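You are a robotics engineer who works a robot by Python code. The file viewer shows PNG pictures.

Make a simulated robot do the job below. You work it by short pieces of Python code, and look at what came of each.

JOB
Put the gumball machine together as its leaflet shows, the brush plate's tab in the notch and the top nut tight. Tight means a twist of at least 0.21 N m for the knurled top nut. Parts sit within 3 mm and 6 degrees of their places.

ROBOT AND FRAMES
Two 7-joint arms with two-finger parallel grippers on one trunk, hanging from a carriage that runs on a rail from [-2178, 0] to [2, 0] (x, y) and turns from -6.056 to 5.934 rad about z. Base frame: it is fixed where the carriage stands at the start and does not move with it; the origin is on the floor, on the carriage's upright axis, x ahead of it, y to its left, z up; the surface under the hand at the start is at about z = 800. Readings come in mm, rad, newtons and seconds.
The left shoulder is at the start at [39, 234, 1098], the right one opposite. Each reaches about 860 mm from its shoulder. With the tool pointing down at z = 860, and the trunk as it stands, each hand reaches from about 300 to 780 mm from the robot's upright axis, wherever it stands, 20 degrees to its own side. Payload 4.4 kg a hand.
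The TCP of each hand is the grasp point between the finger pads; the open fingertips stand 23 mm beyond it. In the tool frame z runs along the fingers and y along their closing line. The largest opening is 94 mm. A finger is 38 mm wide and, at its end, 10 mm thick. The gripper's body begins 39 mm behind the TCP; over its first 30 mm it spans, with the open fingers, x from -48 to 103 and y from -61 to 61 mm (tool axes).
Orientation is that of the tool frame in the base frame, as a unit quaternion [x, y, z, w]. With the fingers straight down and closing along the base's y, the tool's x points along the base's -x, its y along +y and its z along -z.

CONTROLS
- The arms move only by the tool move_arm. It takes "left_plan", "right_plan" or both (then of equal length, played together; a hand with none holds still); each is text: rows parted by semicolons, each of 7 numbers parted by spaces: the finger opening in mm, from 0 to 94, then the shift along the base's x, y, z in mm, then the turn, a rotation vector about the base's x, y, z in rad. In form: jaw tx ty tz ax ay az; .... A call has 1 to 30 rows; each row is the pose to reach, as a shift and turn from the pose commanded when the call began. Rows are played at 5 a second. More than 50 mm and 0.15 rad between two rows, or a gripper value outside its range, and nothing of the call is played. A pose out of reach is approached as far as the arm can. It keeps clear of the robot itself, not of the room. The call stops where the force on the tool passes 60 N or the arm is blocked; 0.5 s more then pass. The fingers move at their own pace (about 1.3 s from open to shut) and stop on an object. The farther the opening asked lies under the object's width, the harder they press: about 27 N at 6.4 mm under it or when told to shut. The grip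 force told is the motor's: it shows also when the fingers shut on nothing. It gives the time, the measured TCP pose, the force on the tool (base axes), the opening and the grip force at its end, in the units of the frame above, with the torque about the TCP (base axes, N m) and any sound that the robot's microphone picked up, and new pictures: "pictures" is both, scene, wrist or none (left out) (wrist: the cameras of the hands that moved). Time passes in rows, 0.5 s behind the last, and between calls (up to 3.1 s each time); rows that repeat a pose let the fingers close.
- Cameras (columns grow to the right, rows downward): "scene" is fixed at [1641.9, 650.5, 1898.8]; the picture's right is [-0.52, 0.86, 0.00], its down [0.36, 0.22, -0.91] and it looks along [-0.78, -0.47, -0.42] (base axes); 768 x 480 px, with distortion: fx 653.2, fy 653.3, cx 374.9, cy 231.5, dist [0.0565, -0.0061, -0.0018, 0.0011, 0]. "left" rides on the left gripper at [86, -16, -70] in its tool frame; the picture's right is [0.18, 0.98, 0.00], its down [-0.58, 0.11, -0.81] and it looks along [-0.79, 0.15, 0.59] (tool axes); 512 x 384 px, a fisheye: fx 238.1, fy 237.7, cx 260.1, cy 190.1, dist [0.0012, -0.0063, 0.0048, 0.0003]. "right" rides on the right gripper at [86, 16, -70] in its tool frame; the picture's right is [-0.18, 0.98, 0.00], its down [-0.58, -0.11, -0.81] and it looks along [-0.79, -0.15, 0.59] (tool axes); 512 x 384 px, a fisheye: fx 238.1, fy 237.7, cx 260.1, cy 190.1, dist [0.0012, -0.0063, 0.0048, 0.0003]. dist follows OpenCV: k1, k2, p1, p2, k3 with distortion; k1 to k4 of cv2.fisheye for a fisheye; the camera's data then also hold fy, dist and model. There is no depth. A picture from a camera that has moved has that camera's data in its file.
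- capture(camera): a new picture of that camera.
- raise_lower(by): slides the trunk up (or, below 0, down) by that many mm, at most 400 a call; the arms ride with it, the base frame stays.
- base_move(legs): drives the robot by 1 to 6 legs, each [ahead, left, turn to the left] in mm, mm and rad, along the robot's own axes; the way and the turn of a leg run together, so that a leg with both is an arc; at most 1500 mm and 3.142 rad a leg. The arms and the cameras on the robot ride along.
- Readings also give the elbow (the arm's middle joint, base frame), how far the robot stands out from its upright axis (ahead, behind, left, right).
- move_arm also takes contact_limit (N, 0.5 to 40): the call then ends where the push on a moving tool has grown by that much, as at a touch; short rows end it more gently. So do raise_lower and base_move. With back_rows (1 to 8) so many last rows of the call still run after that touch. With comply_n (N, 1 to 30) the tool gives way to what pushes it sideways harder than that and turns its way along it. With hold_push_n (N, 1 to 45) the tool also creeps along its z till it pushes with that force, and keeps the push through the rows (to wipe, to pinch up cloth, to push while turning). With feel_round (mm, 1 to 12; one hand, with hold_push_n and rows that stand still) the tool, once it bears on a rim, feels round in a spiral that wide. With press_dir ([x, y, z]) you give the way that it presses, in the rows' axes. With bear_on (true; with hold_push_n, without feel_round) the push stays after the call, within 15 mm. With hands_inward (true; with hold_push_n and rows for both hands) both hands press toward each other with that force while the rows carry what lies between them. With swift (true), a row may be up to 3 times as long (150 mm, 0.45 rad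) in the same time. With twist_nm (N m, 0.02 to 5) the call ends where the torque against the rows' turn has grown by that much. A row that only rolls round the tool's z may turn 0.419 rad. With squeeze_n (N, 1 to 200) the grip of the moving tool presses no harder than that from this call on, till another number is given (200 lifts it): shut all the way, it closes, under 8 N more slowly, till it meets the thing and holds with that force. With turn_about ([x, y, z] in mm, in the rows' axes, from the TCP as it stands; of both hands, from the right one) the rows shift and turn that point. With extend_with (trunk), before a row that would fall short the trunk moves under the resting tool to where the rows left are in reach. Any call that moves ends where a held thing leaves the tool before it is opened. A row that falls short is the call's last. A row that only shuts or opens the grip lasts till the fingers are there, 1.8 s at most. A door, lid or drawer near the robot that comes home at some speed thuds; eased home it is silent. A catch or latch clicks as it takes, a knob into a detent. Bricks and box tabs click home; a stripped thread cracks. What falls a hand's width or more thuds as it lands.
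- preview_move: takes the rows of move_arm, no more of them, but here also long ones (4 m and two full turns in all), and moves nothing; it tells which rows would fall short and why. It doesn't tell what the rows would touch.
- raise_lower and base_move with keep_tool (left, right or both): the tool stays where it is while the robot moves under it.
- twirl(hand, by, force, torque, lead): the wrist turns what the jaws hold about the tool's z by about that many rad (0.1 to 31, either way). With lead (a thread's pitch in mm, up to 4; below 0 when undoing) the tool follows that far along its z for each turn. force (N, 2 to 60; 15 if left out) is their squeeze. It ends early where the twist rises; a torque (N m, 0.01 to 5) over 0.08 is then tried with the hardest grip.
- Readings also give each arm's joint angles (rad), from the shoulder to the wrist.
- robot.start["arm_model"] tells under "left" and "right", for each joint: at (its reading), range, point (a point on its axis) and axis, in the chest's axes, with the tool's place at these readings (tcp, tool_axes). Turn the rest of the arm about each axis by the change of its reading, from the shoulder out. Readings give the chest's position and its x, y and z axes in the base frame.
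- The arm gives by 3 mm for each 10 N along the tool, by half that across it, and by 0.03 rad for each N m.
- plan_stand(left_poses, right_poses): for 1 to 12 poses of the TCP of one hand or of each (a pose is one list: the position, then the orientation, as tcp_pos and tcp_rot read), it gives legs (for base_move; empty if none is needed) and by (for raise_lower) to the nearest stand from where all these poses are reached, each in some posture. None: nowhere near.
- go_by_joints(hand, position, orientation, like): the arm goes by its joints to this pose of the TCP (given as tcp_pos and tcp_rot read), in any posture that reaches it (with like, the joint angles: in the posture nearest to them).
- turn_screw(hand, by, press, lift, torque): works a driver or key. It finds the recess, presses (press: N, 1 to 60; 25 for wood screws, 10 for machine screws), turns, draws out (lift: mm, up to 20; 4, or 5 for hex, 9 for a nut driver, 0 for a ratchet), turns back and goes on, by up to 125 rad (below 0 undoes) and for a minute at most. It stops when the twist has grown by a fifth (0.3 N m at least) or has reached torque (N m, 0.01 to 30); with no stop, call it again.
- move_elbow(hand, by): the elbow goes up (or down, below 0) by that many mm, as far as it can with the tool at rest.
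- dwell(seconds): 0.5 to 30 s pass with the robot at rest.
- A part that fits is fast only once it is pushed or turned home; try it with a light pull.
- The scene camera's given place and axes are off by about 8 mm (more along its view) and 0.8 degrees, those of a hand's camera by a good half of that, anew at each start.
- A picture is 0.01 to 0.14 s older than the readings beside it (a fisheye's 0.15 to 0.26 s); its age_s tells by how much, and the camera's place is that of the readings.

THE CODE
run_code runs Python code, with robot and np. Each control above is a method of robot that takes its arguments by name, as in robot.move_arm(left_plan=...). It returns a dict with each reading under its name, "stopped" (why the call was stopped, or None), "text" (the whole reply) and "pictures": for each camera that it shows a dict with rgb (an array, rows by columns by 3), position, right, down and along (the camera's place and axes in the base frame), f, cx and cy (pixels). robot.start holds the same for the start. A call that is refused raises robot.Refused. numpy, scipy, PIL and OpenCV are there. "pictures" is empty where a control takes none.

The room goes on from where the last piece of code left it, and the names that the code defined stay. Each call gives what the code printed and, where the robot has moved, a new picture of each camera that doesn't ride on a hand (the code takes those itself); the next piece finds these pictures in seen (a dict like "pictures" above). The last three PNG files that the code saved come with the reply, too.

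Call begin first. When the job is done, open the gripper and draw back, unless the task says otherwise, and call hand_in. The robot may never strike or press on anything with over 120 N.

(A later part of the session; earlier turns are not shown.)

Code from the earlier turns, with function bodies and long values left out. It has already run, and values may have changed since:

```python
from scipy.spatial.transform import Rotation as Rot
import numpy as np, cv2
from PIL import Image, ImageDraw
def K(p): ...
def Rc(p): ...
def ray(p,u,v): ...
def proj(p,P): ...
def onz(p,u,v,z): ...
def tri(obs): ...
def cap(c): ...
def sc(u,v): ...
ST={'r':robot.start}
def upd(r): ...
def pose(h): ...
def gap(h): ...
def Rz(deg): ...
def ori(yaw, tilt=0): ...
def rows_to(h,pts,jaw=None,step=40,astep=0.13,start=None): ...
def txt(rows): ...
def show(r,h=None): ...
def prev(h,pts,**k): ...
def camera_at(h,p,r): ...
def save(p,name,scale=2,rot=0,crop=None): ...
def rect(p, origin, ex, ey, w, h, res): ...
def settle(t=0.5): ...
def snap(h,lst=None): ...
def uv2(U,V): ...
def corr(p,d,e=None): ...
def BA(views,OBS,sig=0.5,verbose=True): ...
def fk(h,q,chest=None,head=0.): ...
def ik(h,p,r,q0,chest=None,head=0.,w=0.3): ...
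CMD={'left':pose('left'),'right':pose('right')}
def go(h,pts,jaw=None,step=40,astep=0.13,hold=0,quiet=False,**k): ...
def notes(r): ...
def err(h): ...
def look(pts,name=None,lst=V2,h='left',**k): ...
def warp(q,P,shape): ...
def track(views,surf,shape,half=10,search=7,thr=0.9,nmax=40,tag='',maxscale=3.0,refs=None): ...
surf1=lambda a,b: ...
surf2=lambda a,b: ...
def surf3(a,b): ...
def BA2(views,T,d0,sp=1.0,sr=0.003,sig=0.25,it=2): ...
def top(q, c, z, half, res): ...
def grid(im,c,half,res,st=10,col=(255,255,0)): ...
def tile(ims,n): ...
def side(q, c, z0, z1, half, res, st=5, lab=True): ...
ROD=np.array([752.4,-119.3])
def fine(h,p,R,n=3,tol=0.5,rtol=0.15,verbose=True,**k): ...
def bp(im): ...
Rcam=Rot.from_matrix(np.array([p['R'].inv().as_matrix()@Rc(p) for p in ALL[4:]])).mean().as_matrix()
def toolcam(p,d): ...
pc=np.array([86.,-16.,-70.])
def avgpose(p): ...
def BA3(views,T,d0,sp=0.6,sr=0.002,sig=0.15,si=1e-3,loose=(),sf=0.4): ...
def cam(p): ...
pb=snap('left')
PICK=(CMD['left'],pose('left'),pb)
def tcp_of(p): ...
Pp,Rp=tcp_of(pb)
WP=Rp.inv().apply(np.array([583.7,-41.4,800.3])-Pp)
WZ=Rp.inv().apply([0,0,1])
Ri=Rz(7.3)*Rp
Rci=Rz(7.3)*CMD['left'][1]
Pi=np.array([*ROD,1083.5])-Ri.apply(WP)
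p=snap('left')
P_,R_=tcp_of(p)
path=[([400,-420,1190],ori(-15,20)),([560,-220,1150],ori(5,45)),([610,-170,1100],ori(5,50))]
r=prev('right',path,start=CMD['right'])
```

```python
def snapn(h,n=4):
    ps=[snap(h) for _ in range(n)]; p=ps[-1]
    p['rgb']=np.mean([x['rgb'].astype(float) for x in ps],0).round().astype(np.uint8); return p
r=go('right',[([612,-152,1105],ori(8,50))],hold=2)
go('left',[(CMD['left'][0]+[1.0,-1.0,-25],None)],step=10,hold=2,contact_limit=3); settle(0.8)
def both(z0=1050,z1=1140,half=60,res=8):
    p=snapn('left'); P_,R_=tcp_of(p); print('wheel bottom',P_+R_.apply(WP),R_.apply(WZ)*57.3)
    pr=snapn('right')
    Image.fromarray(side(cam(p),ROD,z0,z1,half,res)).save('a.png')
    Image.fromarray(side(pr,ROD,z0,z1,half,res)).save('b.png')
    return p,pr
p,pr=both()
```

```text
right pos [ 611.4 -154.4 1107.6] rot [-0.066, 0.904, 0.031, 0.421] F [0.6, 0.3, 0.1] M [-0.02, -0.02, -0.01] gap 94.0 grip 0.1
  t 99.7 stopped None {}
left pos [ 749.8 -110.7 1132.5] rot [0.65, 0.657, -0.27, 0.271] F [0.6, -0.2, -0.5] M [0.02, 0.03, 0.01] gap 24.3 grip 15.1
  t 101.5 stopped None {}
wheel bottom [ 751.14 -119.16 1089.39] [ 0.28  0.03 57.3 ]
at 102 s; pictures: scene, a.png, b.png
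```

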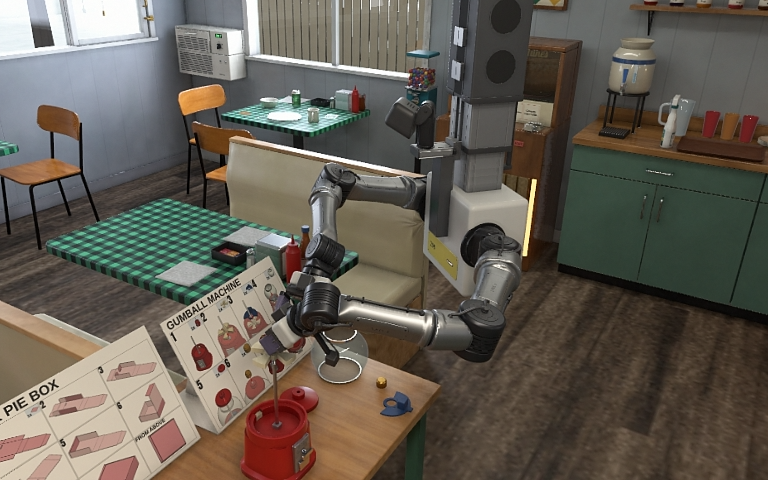

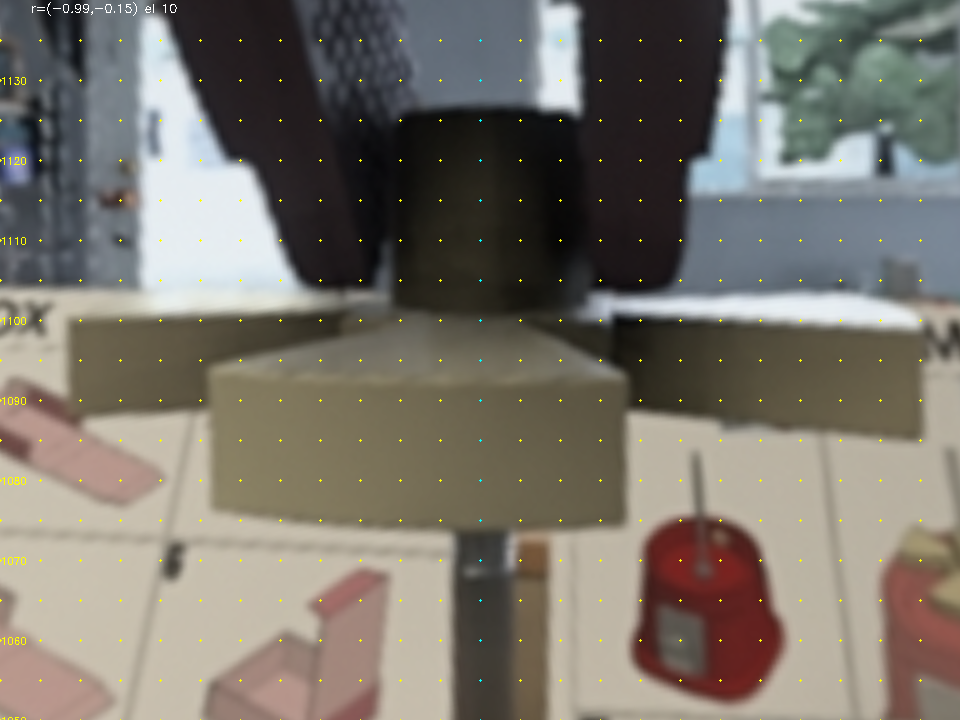

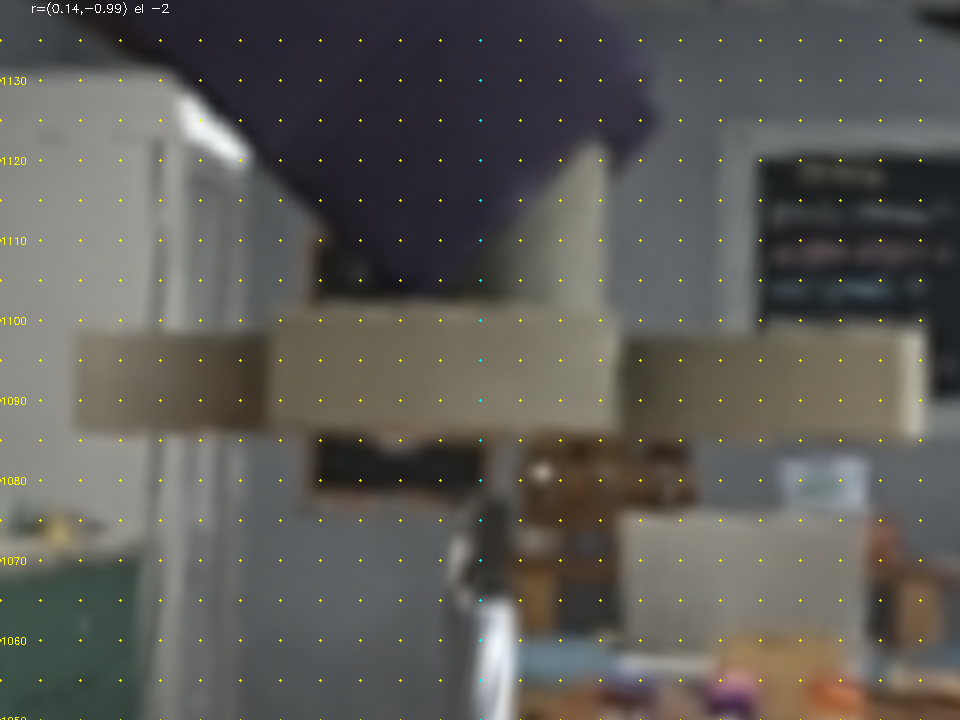

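```python
def sideraw(q,c,z0,z1,half,res):
    d=np.array([c[0],c[1],0])-q['position']*[1,1,0]; d/=np.linalg.norm(d); e=np.array([d[1],-d[0],0])
    return rect(q,np.array([c[0],c[1],z1])-e*half,e,[0,0,-1],2*half,z1-z0,res),e,d
def edges(q,c,z0,z1,half=60,n=8):
    im,e,d=sideraw(q,c,z0,z1,half,10); pr_=im.astype(float).mean(0); g=np.linalg.norm(np.gradient(cv2.GaussianBlur(pr_[None],(0,0),3)[0],axis=0),axis=1)
    from scipy.signal import find_peaks
    i,_=find_peaks(g,distance=12); i=np.sort(i[np.argsort(-g[i])[:n]])
    return [(round(k/10-half,1),round(g[k],1)) for k in i]
print('wheel',edges(pr,ROD,1089,1096)); print('hub',edges(pr,ROD,1104,1112,30,4))
for z in (1055,1040,1020,1000,985,965): print('rod',z,edges(pr,ROD,z-5,z+5,12,3))
def wheelcorners(c,z,ang):
    return np.array([[c[0]+50*np.cos(np.radians(ang+k*90+s*19.7)),c[1]+50*np.sin(np.radians(ang+k*90+s*19.7)),z] for k in range(4) for s in (-1,1)])
def lat(q,c,P):
    d=np.array([c[0],c[1],0])-q['position']*[1,1,0]; D=np.linalg.norm(d); d/=D; e=np.array([d[1],-d[0],0]); v=P-q['position']
    return (v@e)/(v@d)*D
print(lat(pr,ROD,wheelcorners(ROD,1092,0.5)))
q=cam(p); print('L wheel',edges(q,ROD,1091,1096)); print('L hub',edges(q,ROD,1102.5,1103.5,30,6));print('L hub',edges(q,ROD,1124,1125,30,6))
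for z in (1060,1045,1030): print('L rod',z,edges(q,ROD,z-4,z+4,12,3))
print(lat(q,ROD,wheelcorners(ROD,1092,0.5)))
Image.fromarray(side(pr,ROD,900,1140,70,4)).save('a.png')
```

```text
wheel [(np.float64(-50.8), np.float64(2.6)), (np.float64(-36.8), np.float64(0.7)), (np.float64(-30.3), np.float64(0.8)), (np.float64(-26.4), np.float64(3.5)), (np.float64(17.0), np.float64(5.6)), (np.float64(22.2), np.float64(0.8)), (np.float64(52.8), np.float64(4.6)), (np.float64(55.7), np.float64(9.5))]
hub [(np.float64(-29.2), np.float64(1.8)), (np.float64(-20.8), np.float64(4.1)), (np.float64(3.7), np.float64(1.8)), (np.float64(15.6), np.float64(2.8))]
rod 1055 [(np.float64(-0.3), np.float64(9.1)), (np.float64(1.9), np.float64(3.0)), (np.float64(4.0), np.float64(11.1))]
rod 1040 [(np.float64(-4.0), np.float64(5.3)), (np.float64(-0.4), np.float64(8.4)), (np.float64(8.2), np.float64(5.6))]
rod 1020 [(np.float64(-10.6), np.float64(1.6)), (np.float64(-0.5), np.float64(5.6)), (np.float64(4.2), np.float64(5.9))]
rod 1000 [(np.float64(-4.6), np.float64(8.1)), (np.float64(-0.9), np.float64(3.2)), (np.float64(3.2), np.float64(4.0))]
rod 985 [(np.float64(-4.7), np.float64(7.1)), (np.float64(-1.4), np.float64(2.5)), (np.float64(3.1), np.float64(2.2))]
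rod 965 [(np.float64(-4.9), np.float64(3.8)), (np.float64(-2.1), np.float64(1.8)), (np.float64(2.9), np.float64(1.4))]
[ 19.33  -8.99 -40.89 -50.99 -27.54  13.27  48.91  46.86]
L wheel [(np.float64(-59.3), np.float64(2.5)), (np.float64(-51.6), np.float64(10.4)), (np.float64(-34.0), np.float64(4.0)), (np.float64(16.3), np.float64(3.0)), (np.float64(18.3), np.float64(3.6)), (np.float64(55.4), np.float64(6.5)), (np.float64(57.5), np.float64(1.9)), (np.float64(58.7), np.float64(1.8))]
L hub [(np.float64(-21.1), np.float64(4.6)), (np.float64(-18.0), np.float64(3.4)), (np.float64(-16.7), np.float64(4.7)), (np.float64(-11.2), np.float64(9.5)), (np.float64(13.4), np.float64(8.8)), (np.float64(16.7), np.float64(4.9))]
L hub [(np.float64(-18.9), np.float64(0.8)), (np.float64(-17.5), np.float64(1.4)), (np.float64(-13.2), np.float64(2.1)), (np.float64(-10.1), np.float64(3.1)), (np.float64(11.6), np.float64(1.9)), (np.float64(29.2), np.float64(18.5))]
L rod 1060 [(np.float64(-3.5), np.float64(14.4)), (np.float64(4.0), np.float64(3.5)), (np.float64(8.5), np.float64(11.2))]
L rod 1045 [(np.float64(-3.5), np.float64(14.0)), (np.float64(8.3), np.float64(13.4)), (np.float64(11.4), np.float64(4.4))]
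L rod 1030 [(np.float64(-3.4), np.float64(12.4)), (np.float64(8.2), np.float64(12.7)), (np.float64(11.1), np.float64(2.1))]
[-37.48 -53.25 -35.59  16.74  54.24  45.26  17.13  -7.41]
at 102 s; pictures: a.png
```

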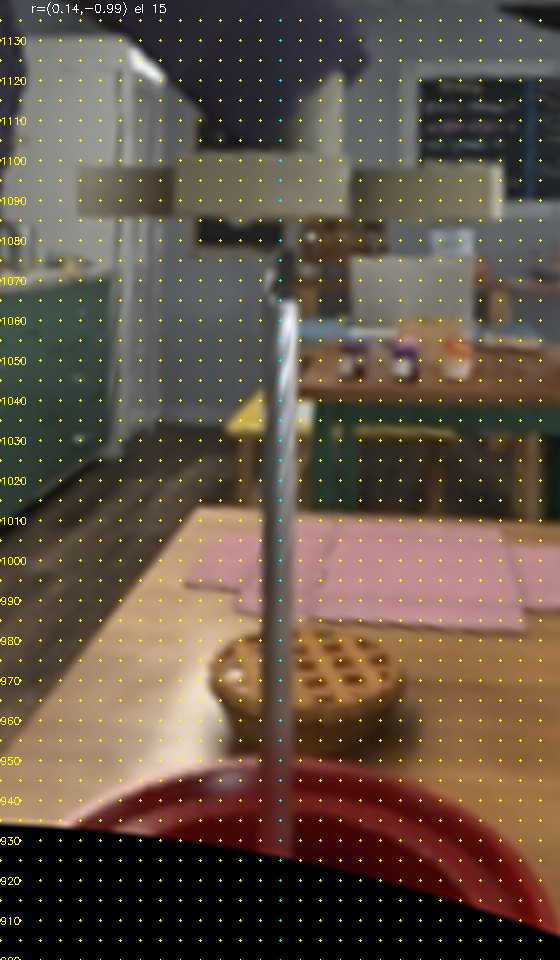

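```python
def edges(q,c,z0,z1,half=60,n=8):
    im,e,d=sideraw(q,c,z0,z1,half,10); pr_=im.astype(float).mean(0); g=np.linalg.norm(np.gradient(cv2.GaussianBlur(pr_[None],(0,0),3)[0],axis=0),axis=1)
    from scipy.signal import find_peaks
    i,_=find_peaks(g,distance=12); i=np.sort(i[np.argsort(-g[i])[:n]])
    return ' '.join('%.1f(%.0f)'%(k/10-half,g[k]) for k in i)
def report():
    q=cam(p)
    print('R wheel',edges(pr,ROD,1089,1096,n=6)); 
    for z in (1055,1000,985): print('R rod',z,edges(pr,ROD,z-5,z+5,12,3))
    print('L wheel',edges(q,ROD,1091,1096,n=6)); print('L rod',edges(q,ROD,1056,1064,12,3))
go('left',[(CMD['left'][0]+[0.7,2.3,0],None)],hold=3); settle(0.8)
p,pr=both(); report()
```

```text
left pos [ 751.9 -109.  1132.2] rot [0.65, 0.657, -0.27, 0.271] F [0.4, -0.4, -0.5] M [-0.02, 0.01, -0.02] gap 24.3 grip 15.1
  t 103.2 stopped None {}
wheel bottom [ 753.03 -117.18 1088.87] [ 0.22  0.05 57.3 ]
R wheel -52.1(2) -28.2(3) 15.3(5) 19.6(1) 50.6(6) 53.6(9)
R rod 1055 -0.3(9) 1.9(3) 4.0(11)
R rod 1000 -4.6(8) -0.9(3) 3.2(4)
R rod 985 -4.7(7) -1.4(3) 3.9(2)
L wheel -54.8(10) -36.7(3) 14.3(3) 53.8(5) 55.8(3) 57.1(4)
L rod -4.3(15) 3.1(3) 6.9(11)
at 104 s; pictures: scene, a.png, b.png
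```

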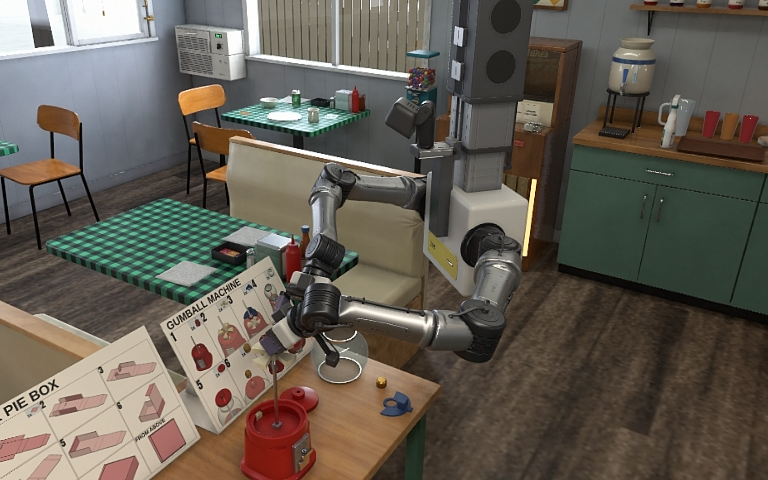

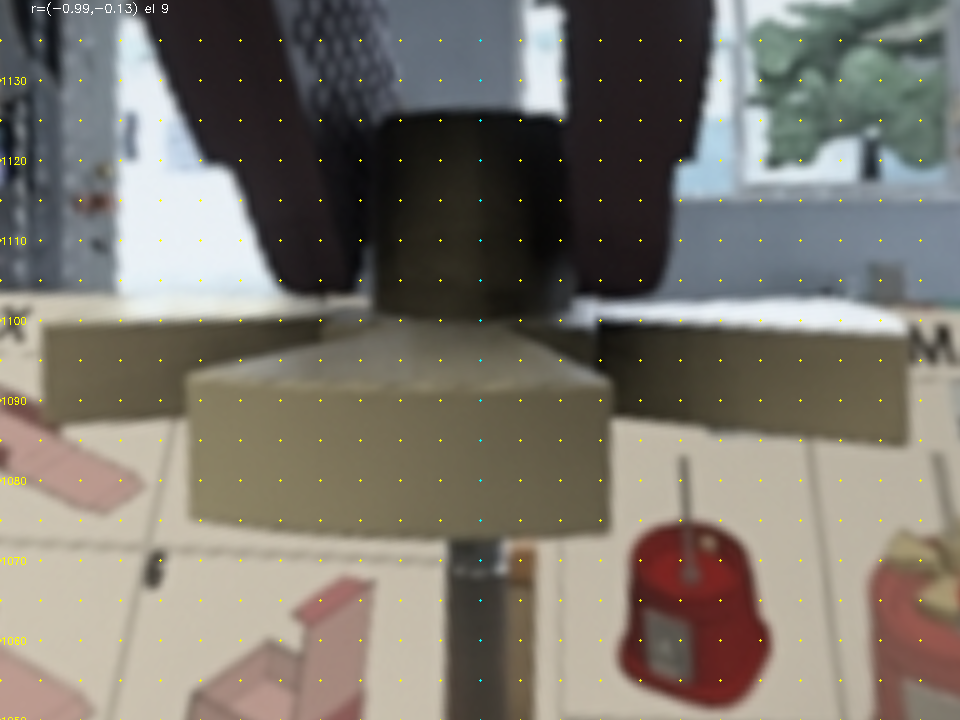

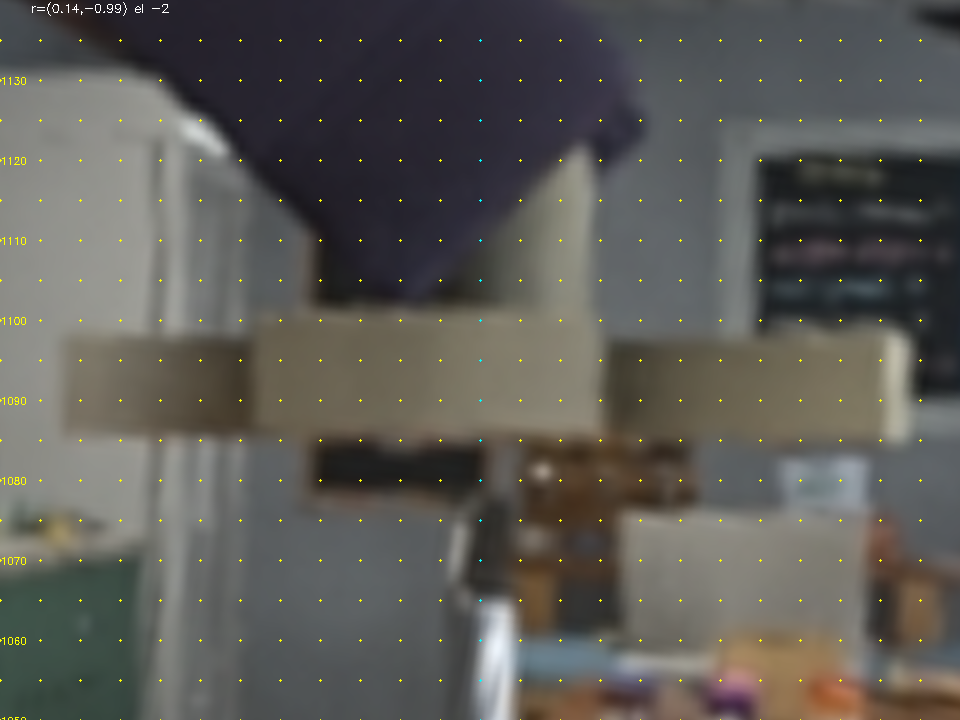

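```python
r=go('left',[(CMD['left'][0]+[-0.4,0.5,-8],None)],step=2,hold=2,contact_limit=2.5); settle(0.8)
p,pr=both()
def report(dz=0):
    q=cam(p)
    print('R wheel',edges(pr,ROD,1089+dz,1096+dz,n=6)); 
    for z in (1000,): print('R rod',z,edges(pr,ROD,z-5,z+5,12,3))
    print('L wheel',edges(q,ROD,1091+dz,1096+dz,n=6)); print('L rod',edges(q,ROD,1056+dz,1064+dz,12,3)); print('F',ST['r'].get('left_mean force'))
report(-8)
```

```text
left pos [ 751.3 -107.4 1122.9] rot [0.65, 0.657, -0.27, 0.271] F [-0.3, -0.2, -1.3] M [0.03, 0.0, 0.01] gap 24.3 grip 15.2
  t 105.6 stopped None {}
wheel bottom [ 752.39 -115.6  1080.13] [ 0.24  0.02 57.3 ]
R wheel -53.7(2) -33.4(1) -29.8(4) 13.4(6) 49.4(5) 52.2(5)
R rod 1000 -4.6(8) -0.9(3) 3.2(4)
L wheel -57.4(2) -55.0(9) -36.6(1) 15.0(4) 54.7(8) 59.4(1)
L rod -4.1(14) 3.4(4) 7.3(11)
F [-0.19, -0.25, -0.53]
at 106 s; pictures: scene, a.png, b.png
```

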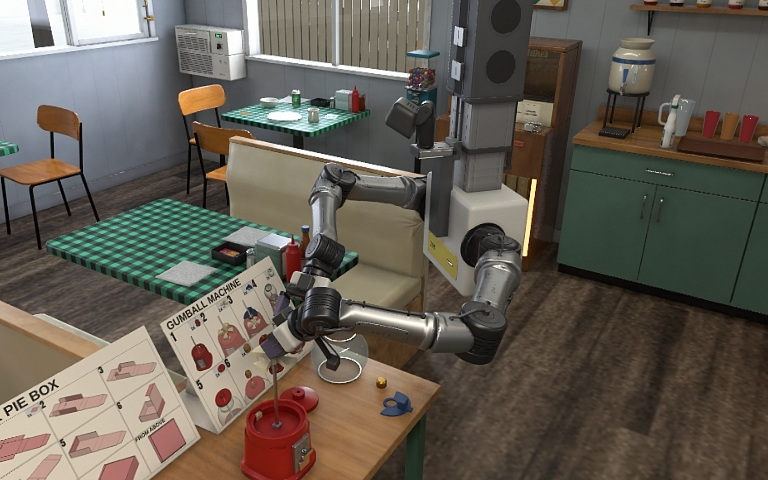

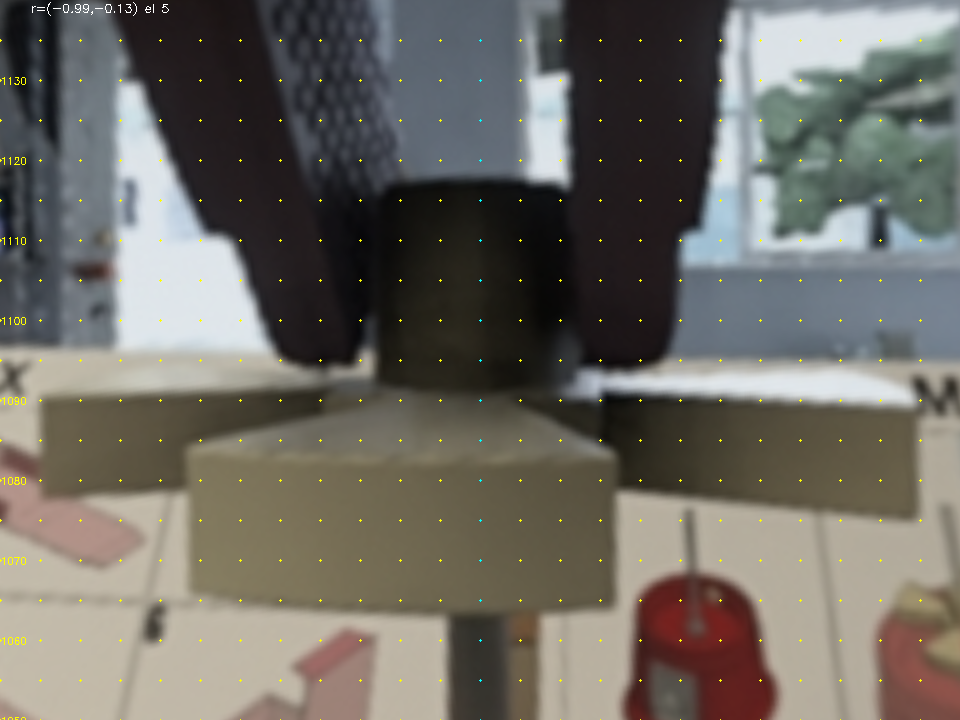

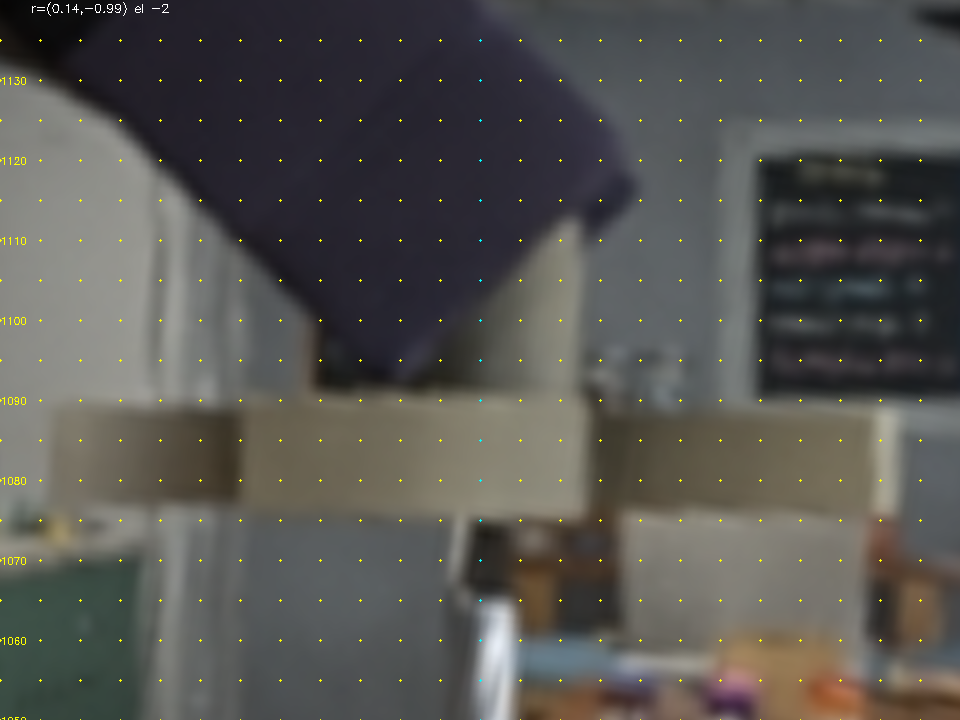

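```python
r=go('left',[(CMD['left'][0]+[-0.5,-0.7,-1],None),(CMD['left'][0]+[-0.5,-0.7,-16],None)],step=1.5,hold=2,contact_limit=2.5); settle(0.8)
p,pr=both(1030,1120)
dz=(tcp_of(p)[0]+tcp_of(p)[1].apply(WP))[2]-1089; report(dz)
```

```text
left pos [ 752.2 -109.1 1109. ] rot [0.65, 0.657, -0.27, 0.271] F [0.0, -0.5, -1.2] M [0.0, 0.03, 0.03] gap 24.3 grip 15.1
  t 109.2 stopped None {}
wheel bottom [ 752.47 -117.41 1065.89] [ 0.27  0.03 57.3 ]
R wheel -57.2(1) -52.2(3) -28.3(3) 15.3(5) 50.8(3) 53.6(7)
R rod 1000 -4.6(8) -1.0(3) 3.2(4)
L wheel -58.5(2) -54.0(3) -36.1(3) 15.0(3) 16.9(3) 54.1(9)
L rod -4.0(14) 3.6(4) 7.4(11)
F [0.0, -0.04, -0.67]
at 110 s; pictures: scene, a.png, b.png
```

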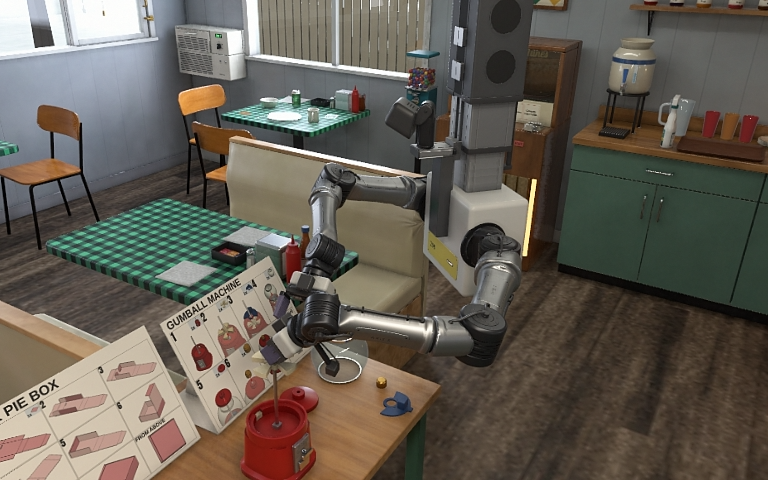

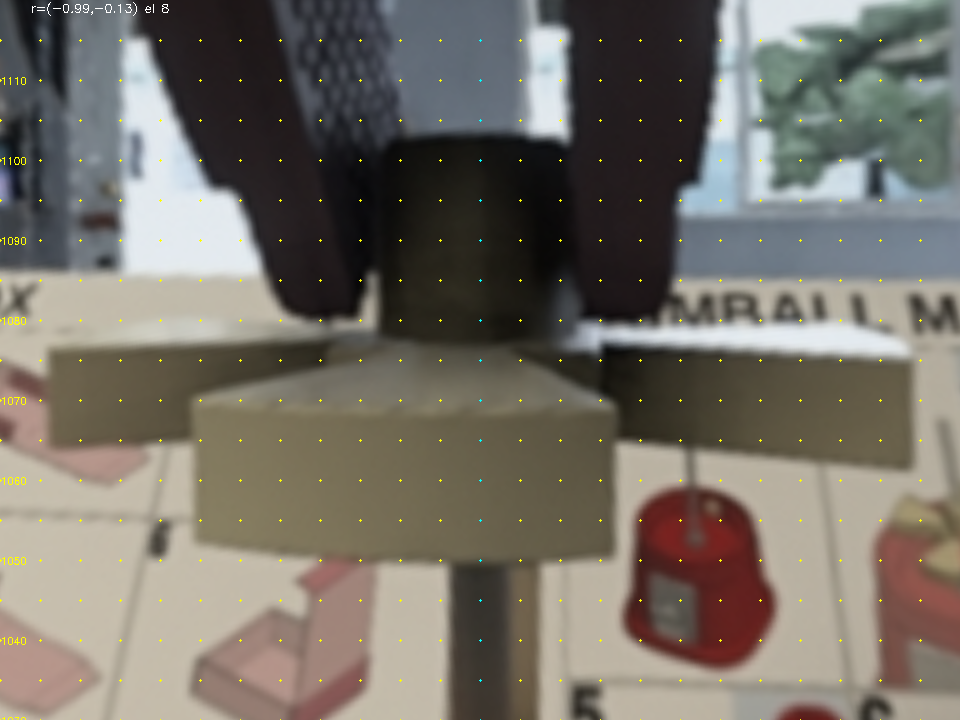

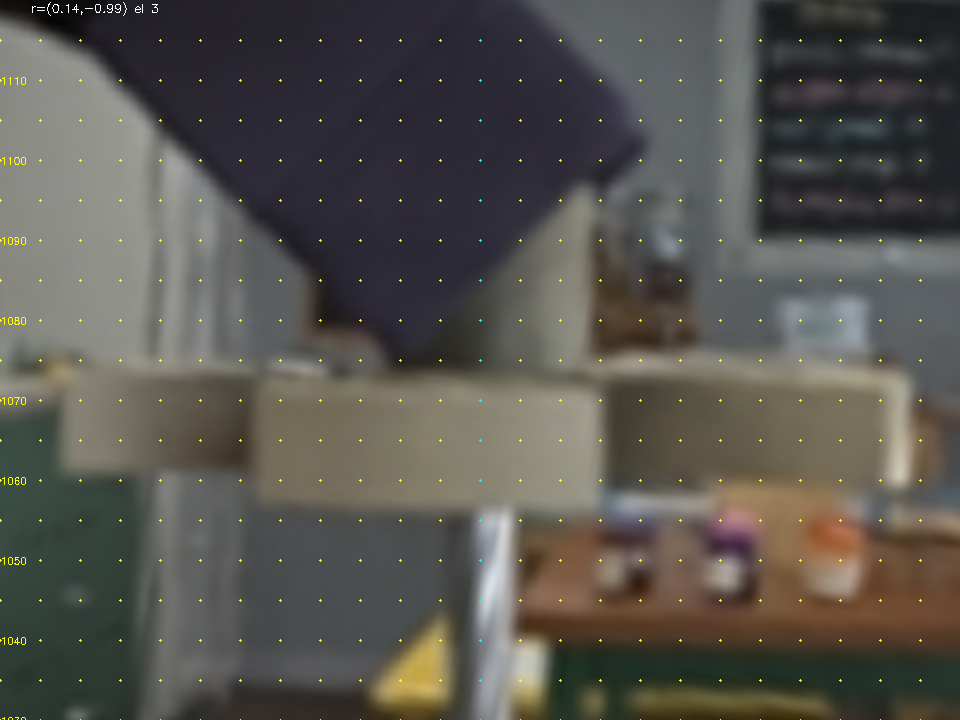

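```python
def wb():
    P,R=pose('left'); return P+R.apply(WP)
def mf(t=0.8): return np.array(settle(t)['left_mean force'])
for i in range(3):
    r=go('left',[(CMD['left'][0]+[0,0,-25],None)],step=4,hold=1,contact_limit=3,quiet=True)
    F=mf(); print(wb(),F,ST['r']['left_moment'])
    if r['stopped'] or np.hypot(*F[:2])>1.5: break
p=snapn('left'); pr=snapn('right'); save(p,'a',2,180); save(pr,'b',2,180)
```

```text
[ 751.72 -117.54 1040.4 ] [ 0.26 -0.07 -0.67] [0.01, -0.01, 0.01]
[ 751.86 -117.   1014.81] [-1.73 -1.19 -0.42] [0.0, -0.01, -0.03]
at 115 s; pictures: scene, a.png, b.png
```

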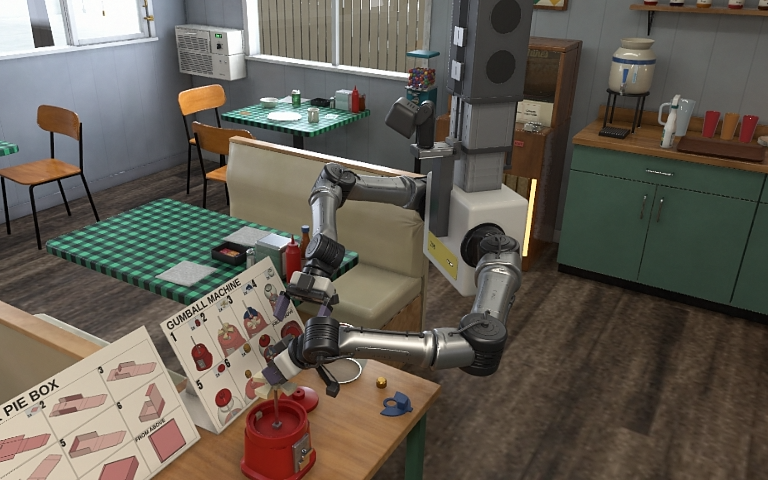

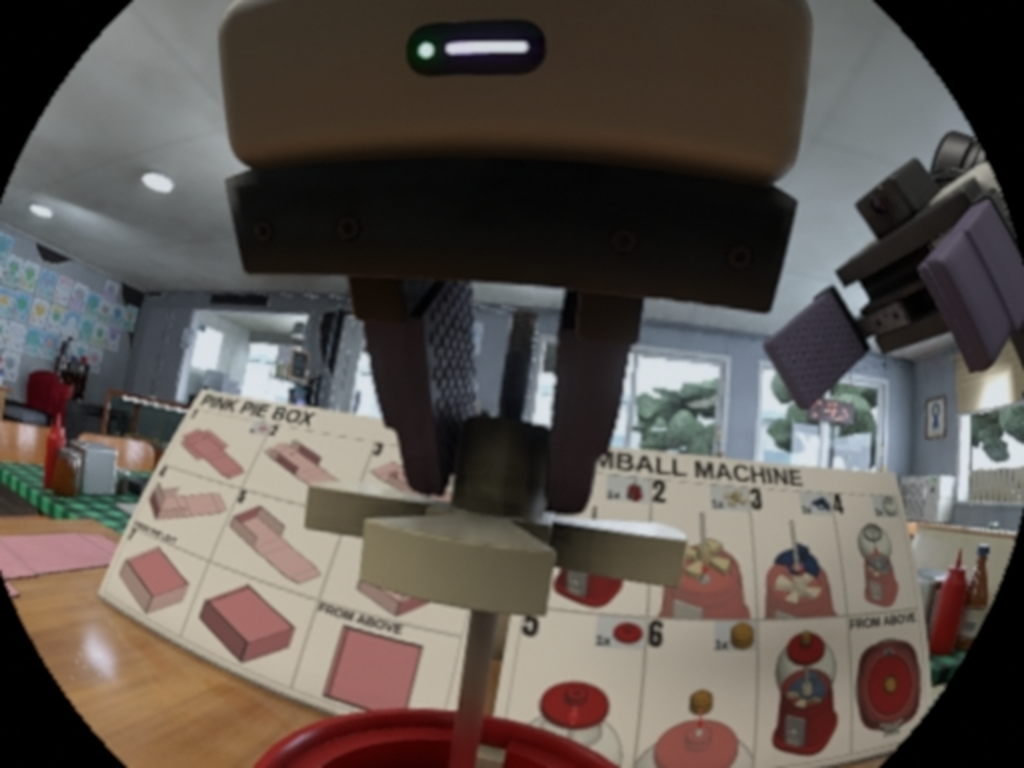

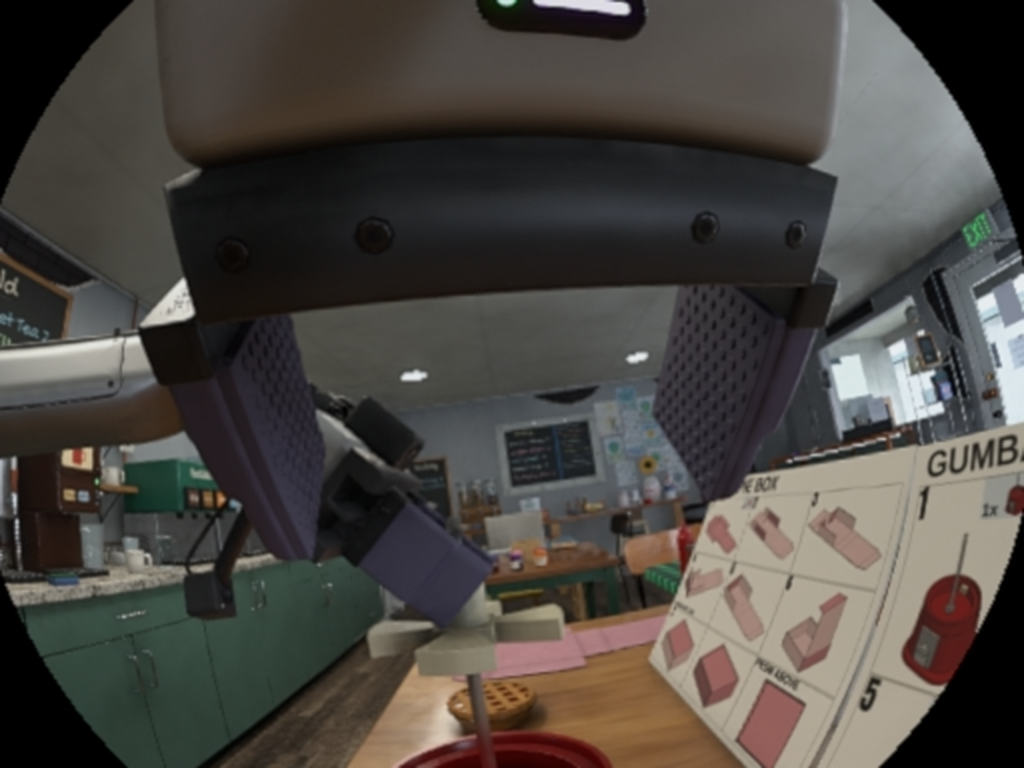

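```python
go('left',[(CMD['left'][0]+[-0.5,-0.3,0],None)],hold=1,quiet=True)
go('right',[([610,-160,1050],ori(8,25))],step=20,hold=1)
F=mf(); print(wb(),F)
for i in range(4):
    if wb()[2]<945: break
    d=np.clip(F[:2]*0.25,-0.6,0.6)*(np.hypot(*F[:2])>0.7)
    r=go('left',[(CMD['left'][0]+[d[0],d[1],-20],None)],step=4,hold=1,contact_limit=3,quiet=True)
    F=mf(); print(wb(),F,ST['r']['left_moment'])
    if r['stopped'] or np.hypot(*F[:2])>3: break
p=snapn('left'); pr=snapn('right'); save(p,'a',2,180); save(pr,'b',2,180)
```

```text
right pos [ 609.9 -160.1 1049.2] rot [-0.069, 0.974, 0.015, 0.215] F [0.8, 0.1, 0.2] M [0.0, 0.0, 0.01] gap 94.0 grip 0.1
  t 117.3 stopped None {}
[ 751.97 -118.36 1014.39] [ 0.13  0.35 -1.02]
[ 751.67 -118.36  995.49] [-0.08  0.04 -0.5 ] [0.01, 0.03, 0.04]
[ 752.67 -117.46  975.69] [ 0.07  0.21 -0.46] [0.07, -0.01, 0.02]
[ 751.87 -118.66  955.09] [ 0.45 -0.13 -0.56] [0.04, -0.02, 0.02]
[ 752.37 -117.86  936.09] [-0.07 -0.13 -0.61] [0.01, 0.01, -0.03]
at 127 s; pictures: scene, a.png, b.png
```

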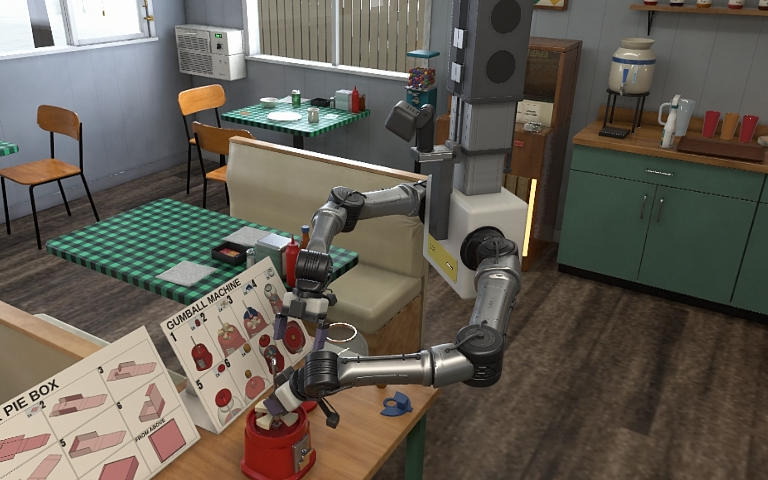

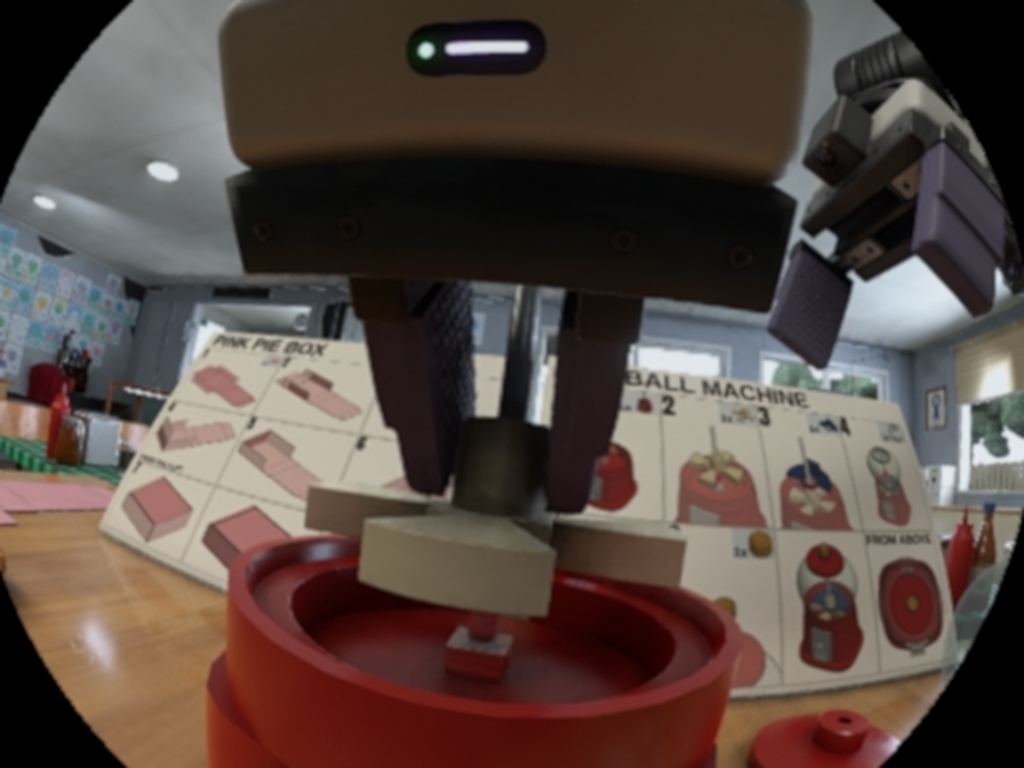

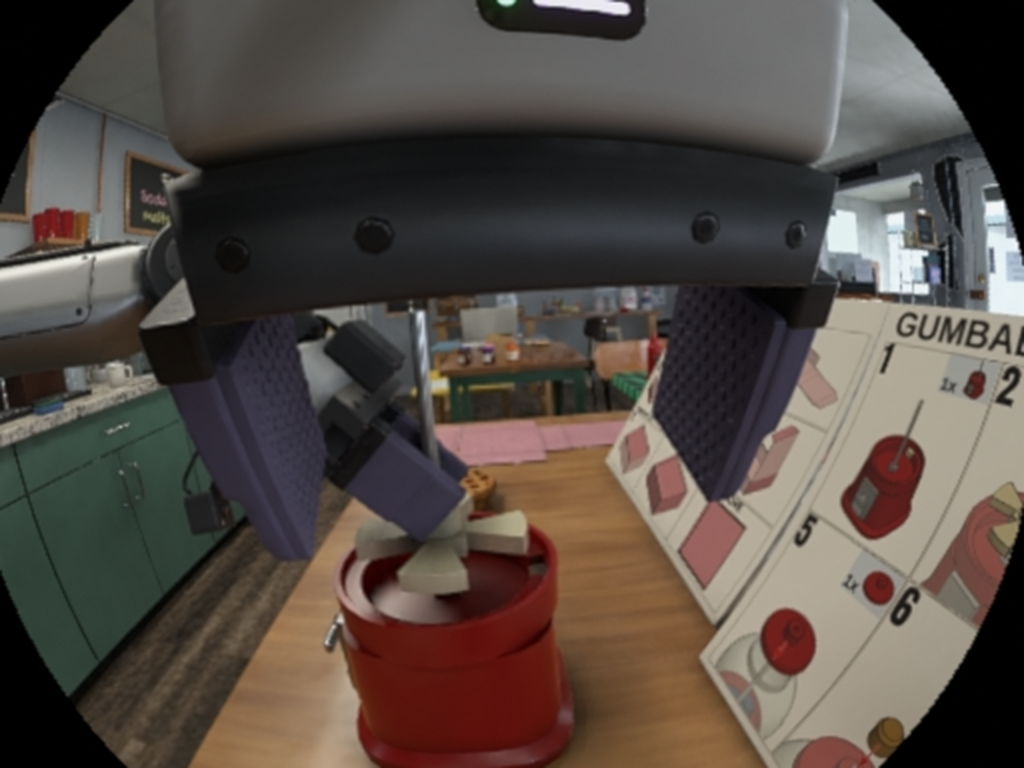

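```python
Image.fromarray(side(cam(p),ROD,885,950,75,8)).save('c.png')
r=go('left',[(CMD['left'][0]+[0,0,-18],None)],step=3,hold=1,contact_limit=3,quiet=True)
F=mf(); print(wb(),F,ST['r']['left_moment'])
if not r['stopped']:
    r=go('left',[(CMD['left'][0]+[0,0,-22],None)],step=1.5,hold=1,contact_limit=3,quiet=True)
    F=mf(); print(wb(),F,ST['r']['left_moment'])
p=snapn('left'); pr=snapn('right'); save(p,'a',2,180); save(pr,'b',2,180)
```

```text
[ 752.07 -116.96  916.39] [-0.32  0.09 -0.39] [0.01, 0.02, 0.05]
  (cmd reset)
left pos [ 752.6 -110.3  943.6] rot [0.65, 0.657, -0.269, 0.272] F [-0.3, 0.4, 0.9] M [0.06, -0.07, -0.02] gap 24.3 grip 15.4
  t 133.2 stopped stopped in row 14 (left hand): the force on the tool changed by as much as was asked; the commanded pose now lies on the row's line, as far along as the tool got {}
  >> stopped in row 14 (left hand): the force on the tool changed by as much as was asked; the commanded pose now lies on the row's line, as far along as the tool got
[ 753.59 -118.46  900.59] [-0.31  0.26 -0.05] [0.03, -0.07, 0.01]
at 134 s; pictures: scene, c.png, a.png, b.png
```

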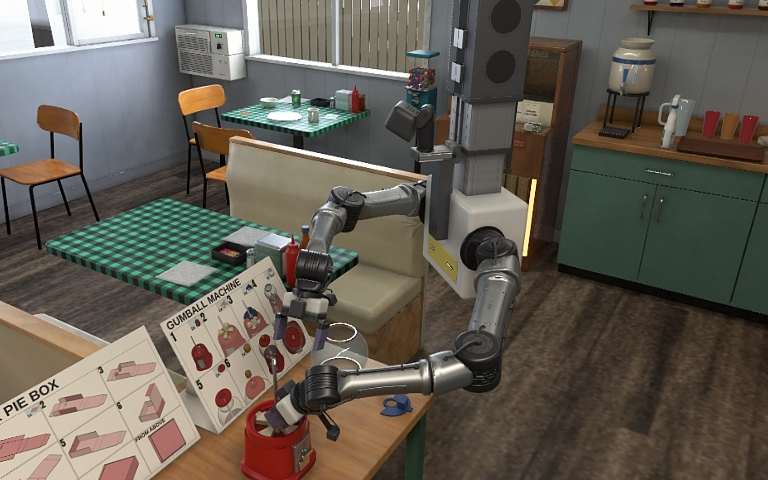

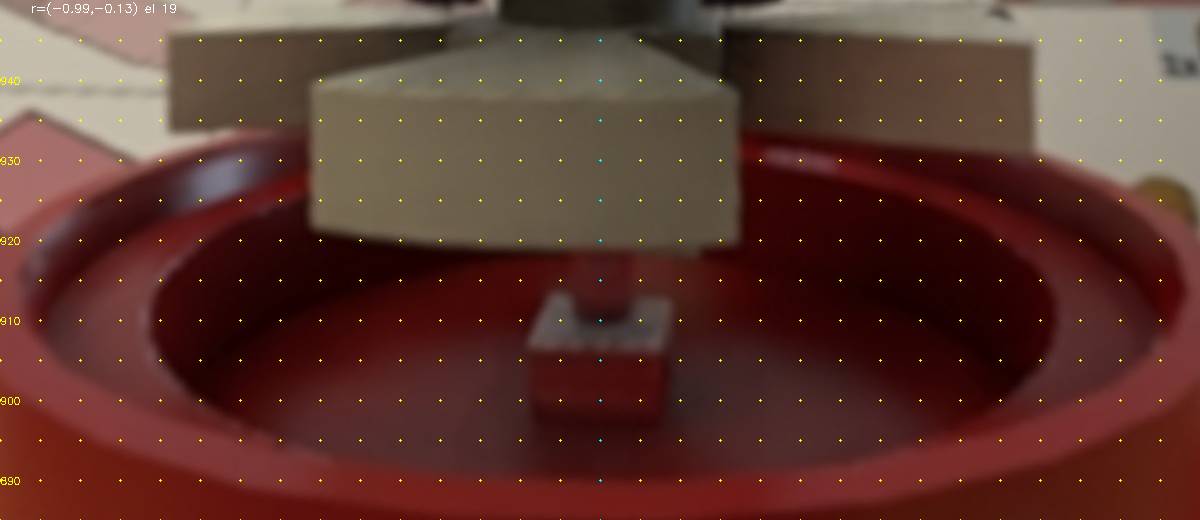

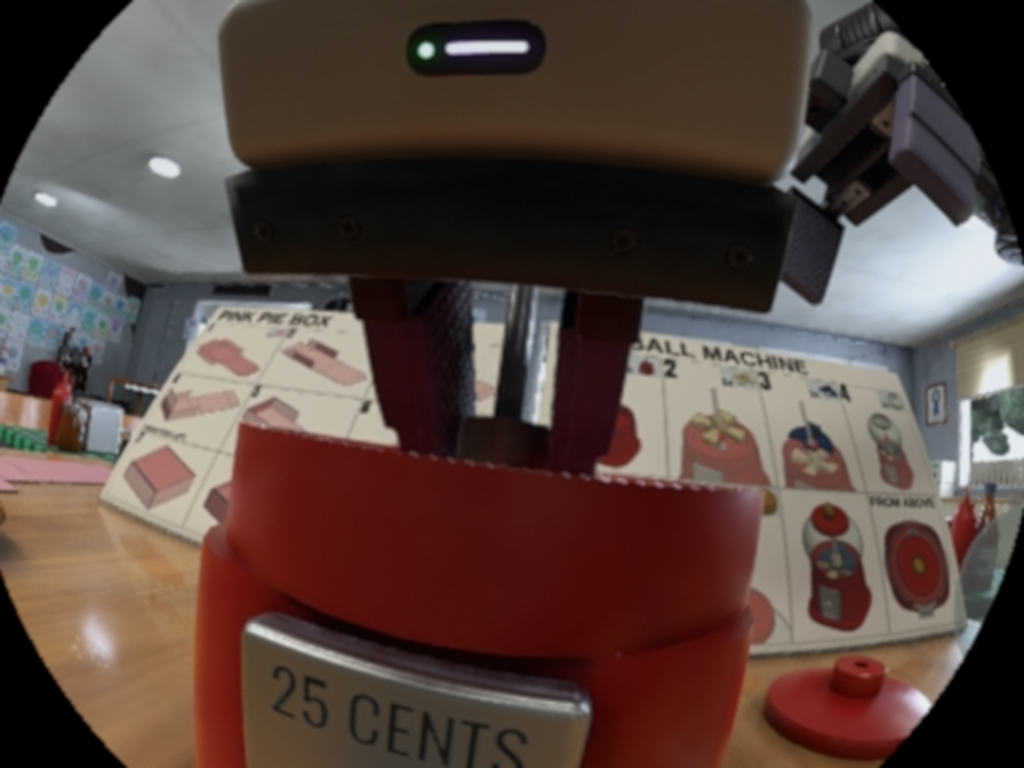

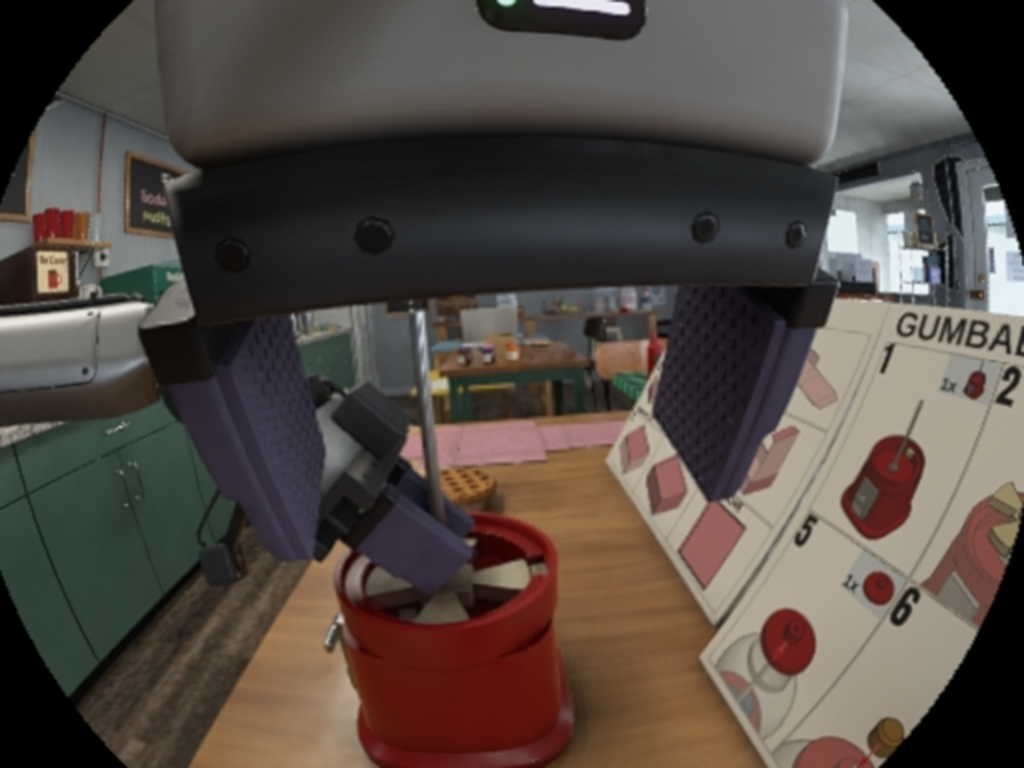

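```python
go('left',[(CMD['left'][0],None)],jaw=40,hold=5)
c=CMD['left'][0]
go('left',[(c+[0,15,25],None),(c+[0,70,80],None)],step=12,contact_limit=4)
go('right',[([560,-230,1150],ori(5,35)),([400,-420,1200],ori(-15,10))],hold=1)
V3=[]
look([([750,-20,1150],ori(-90,20)),([745,-105,1135],ori(-90,0))],'a',lst=V3,jaw=94)
q=cam(V3[-1]); Image.fromarray(grid(top(q,ROD,912.5,75,6),ROD,75,6)).save('b.png')
```

```text
left pos [ 752.6 -110.3  943.6] rot [0.65, 0.657, -0.269, 0.272] F [0.6, -1.0, 0.2] M [0.0, 0.02, -0.01] gap 40.2 grip 0.1
  t 135.7 stopped None {}
left pos [ 751.1  -38.5 1022.5] rot [0.649, 0.657, -0.27, 0.272] F [0.5, -0.9, 0.4] M [-0.01, -0.02, 0.02] gap 40.2 grip 0.0
  t 140.5 stopped None {}
right pos [ 401.3 -422.3 1200.9] rot [0.13, 0.988, -0.013, 0.085] F [-0.7, -0.2, 0.1] M [-0.04, -0.03, -0.01] gap 94.0 grip 0.1
  t 143.4 stopped None {}
0 [ 743.4 -102.9 1133.8] meas-cmd [-1.6  2.1 -1.2] [-0.32  0.   -0.  ] chest z 1146.8 elbow [550.0, 149.6, 1211.0]
at 146 s; pictures: scene, a.png, b.png
```

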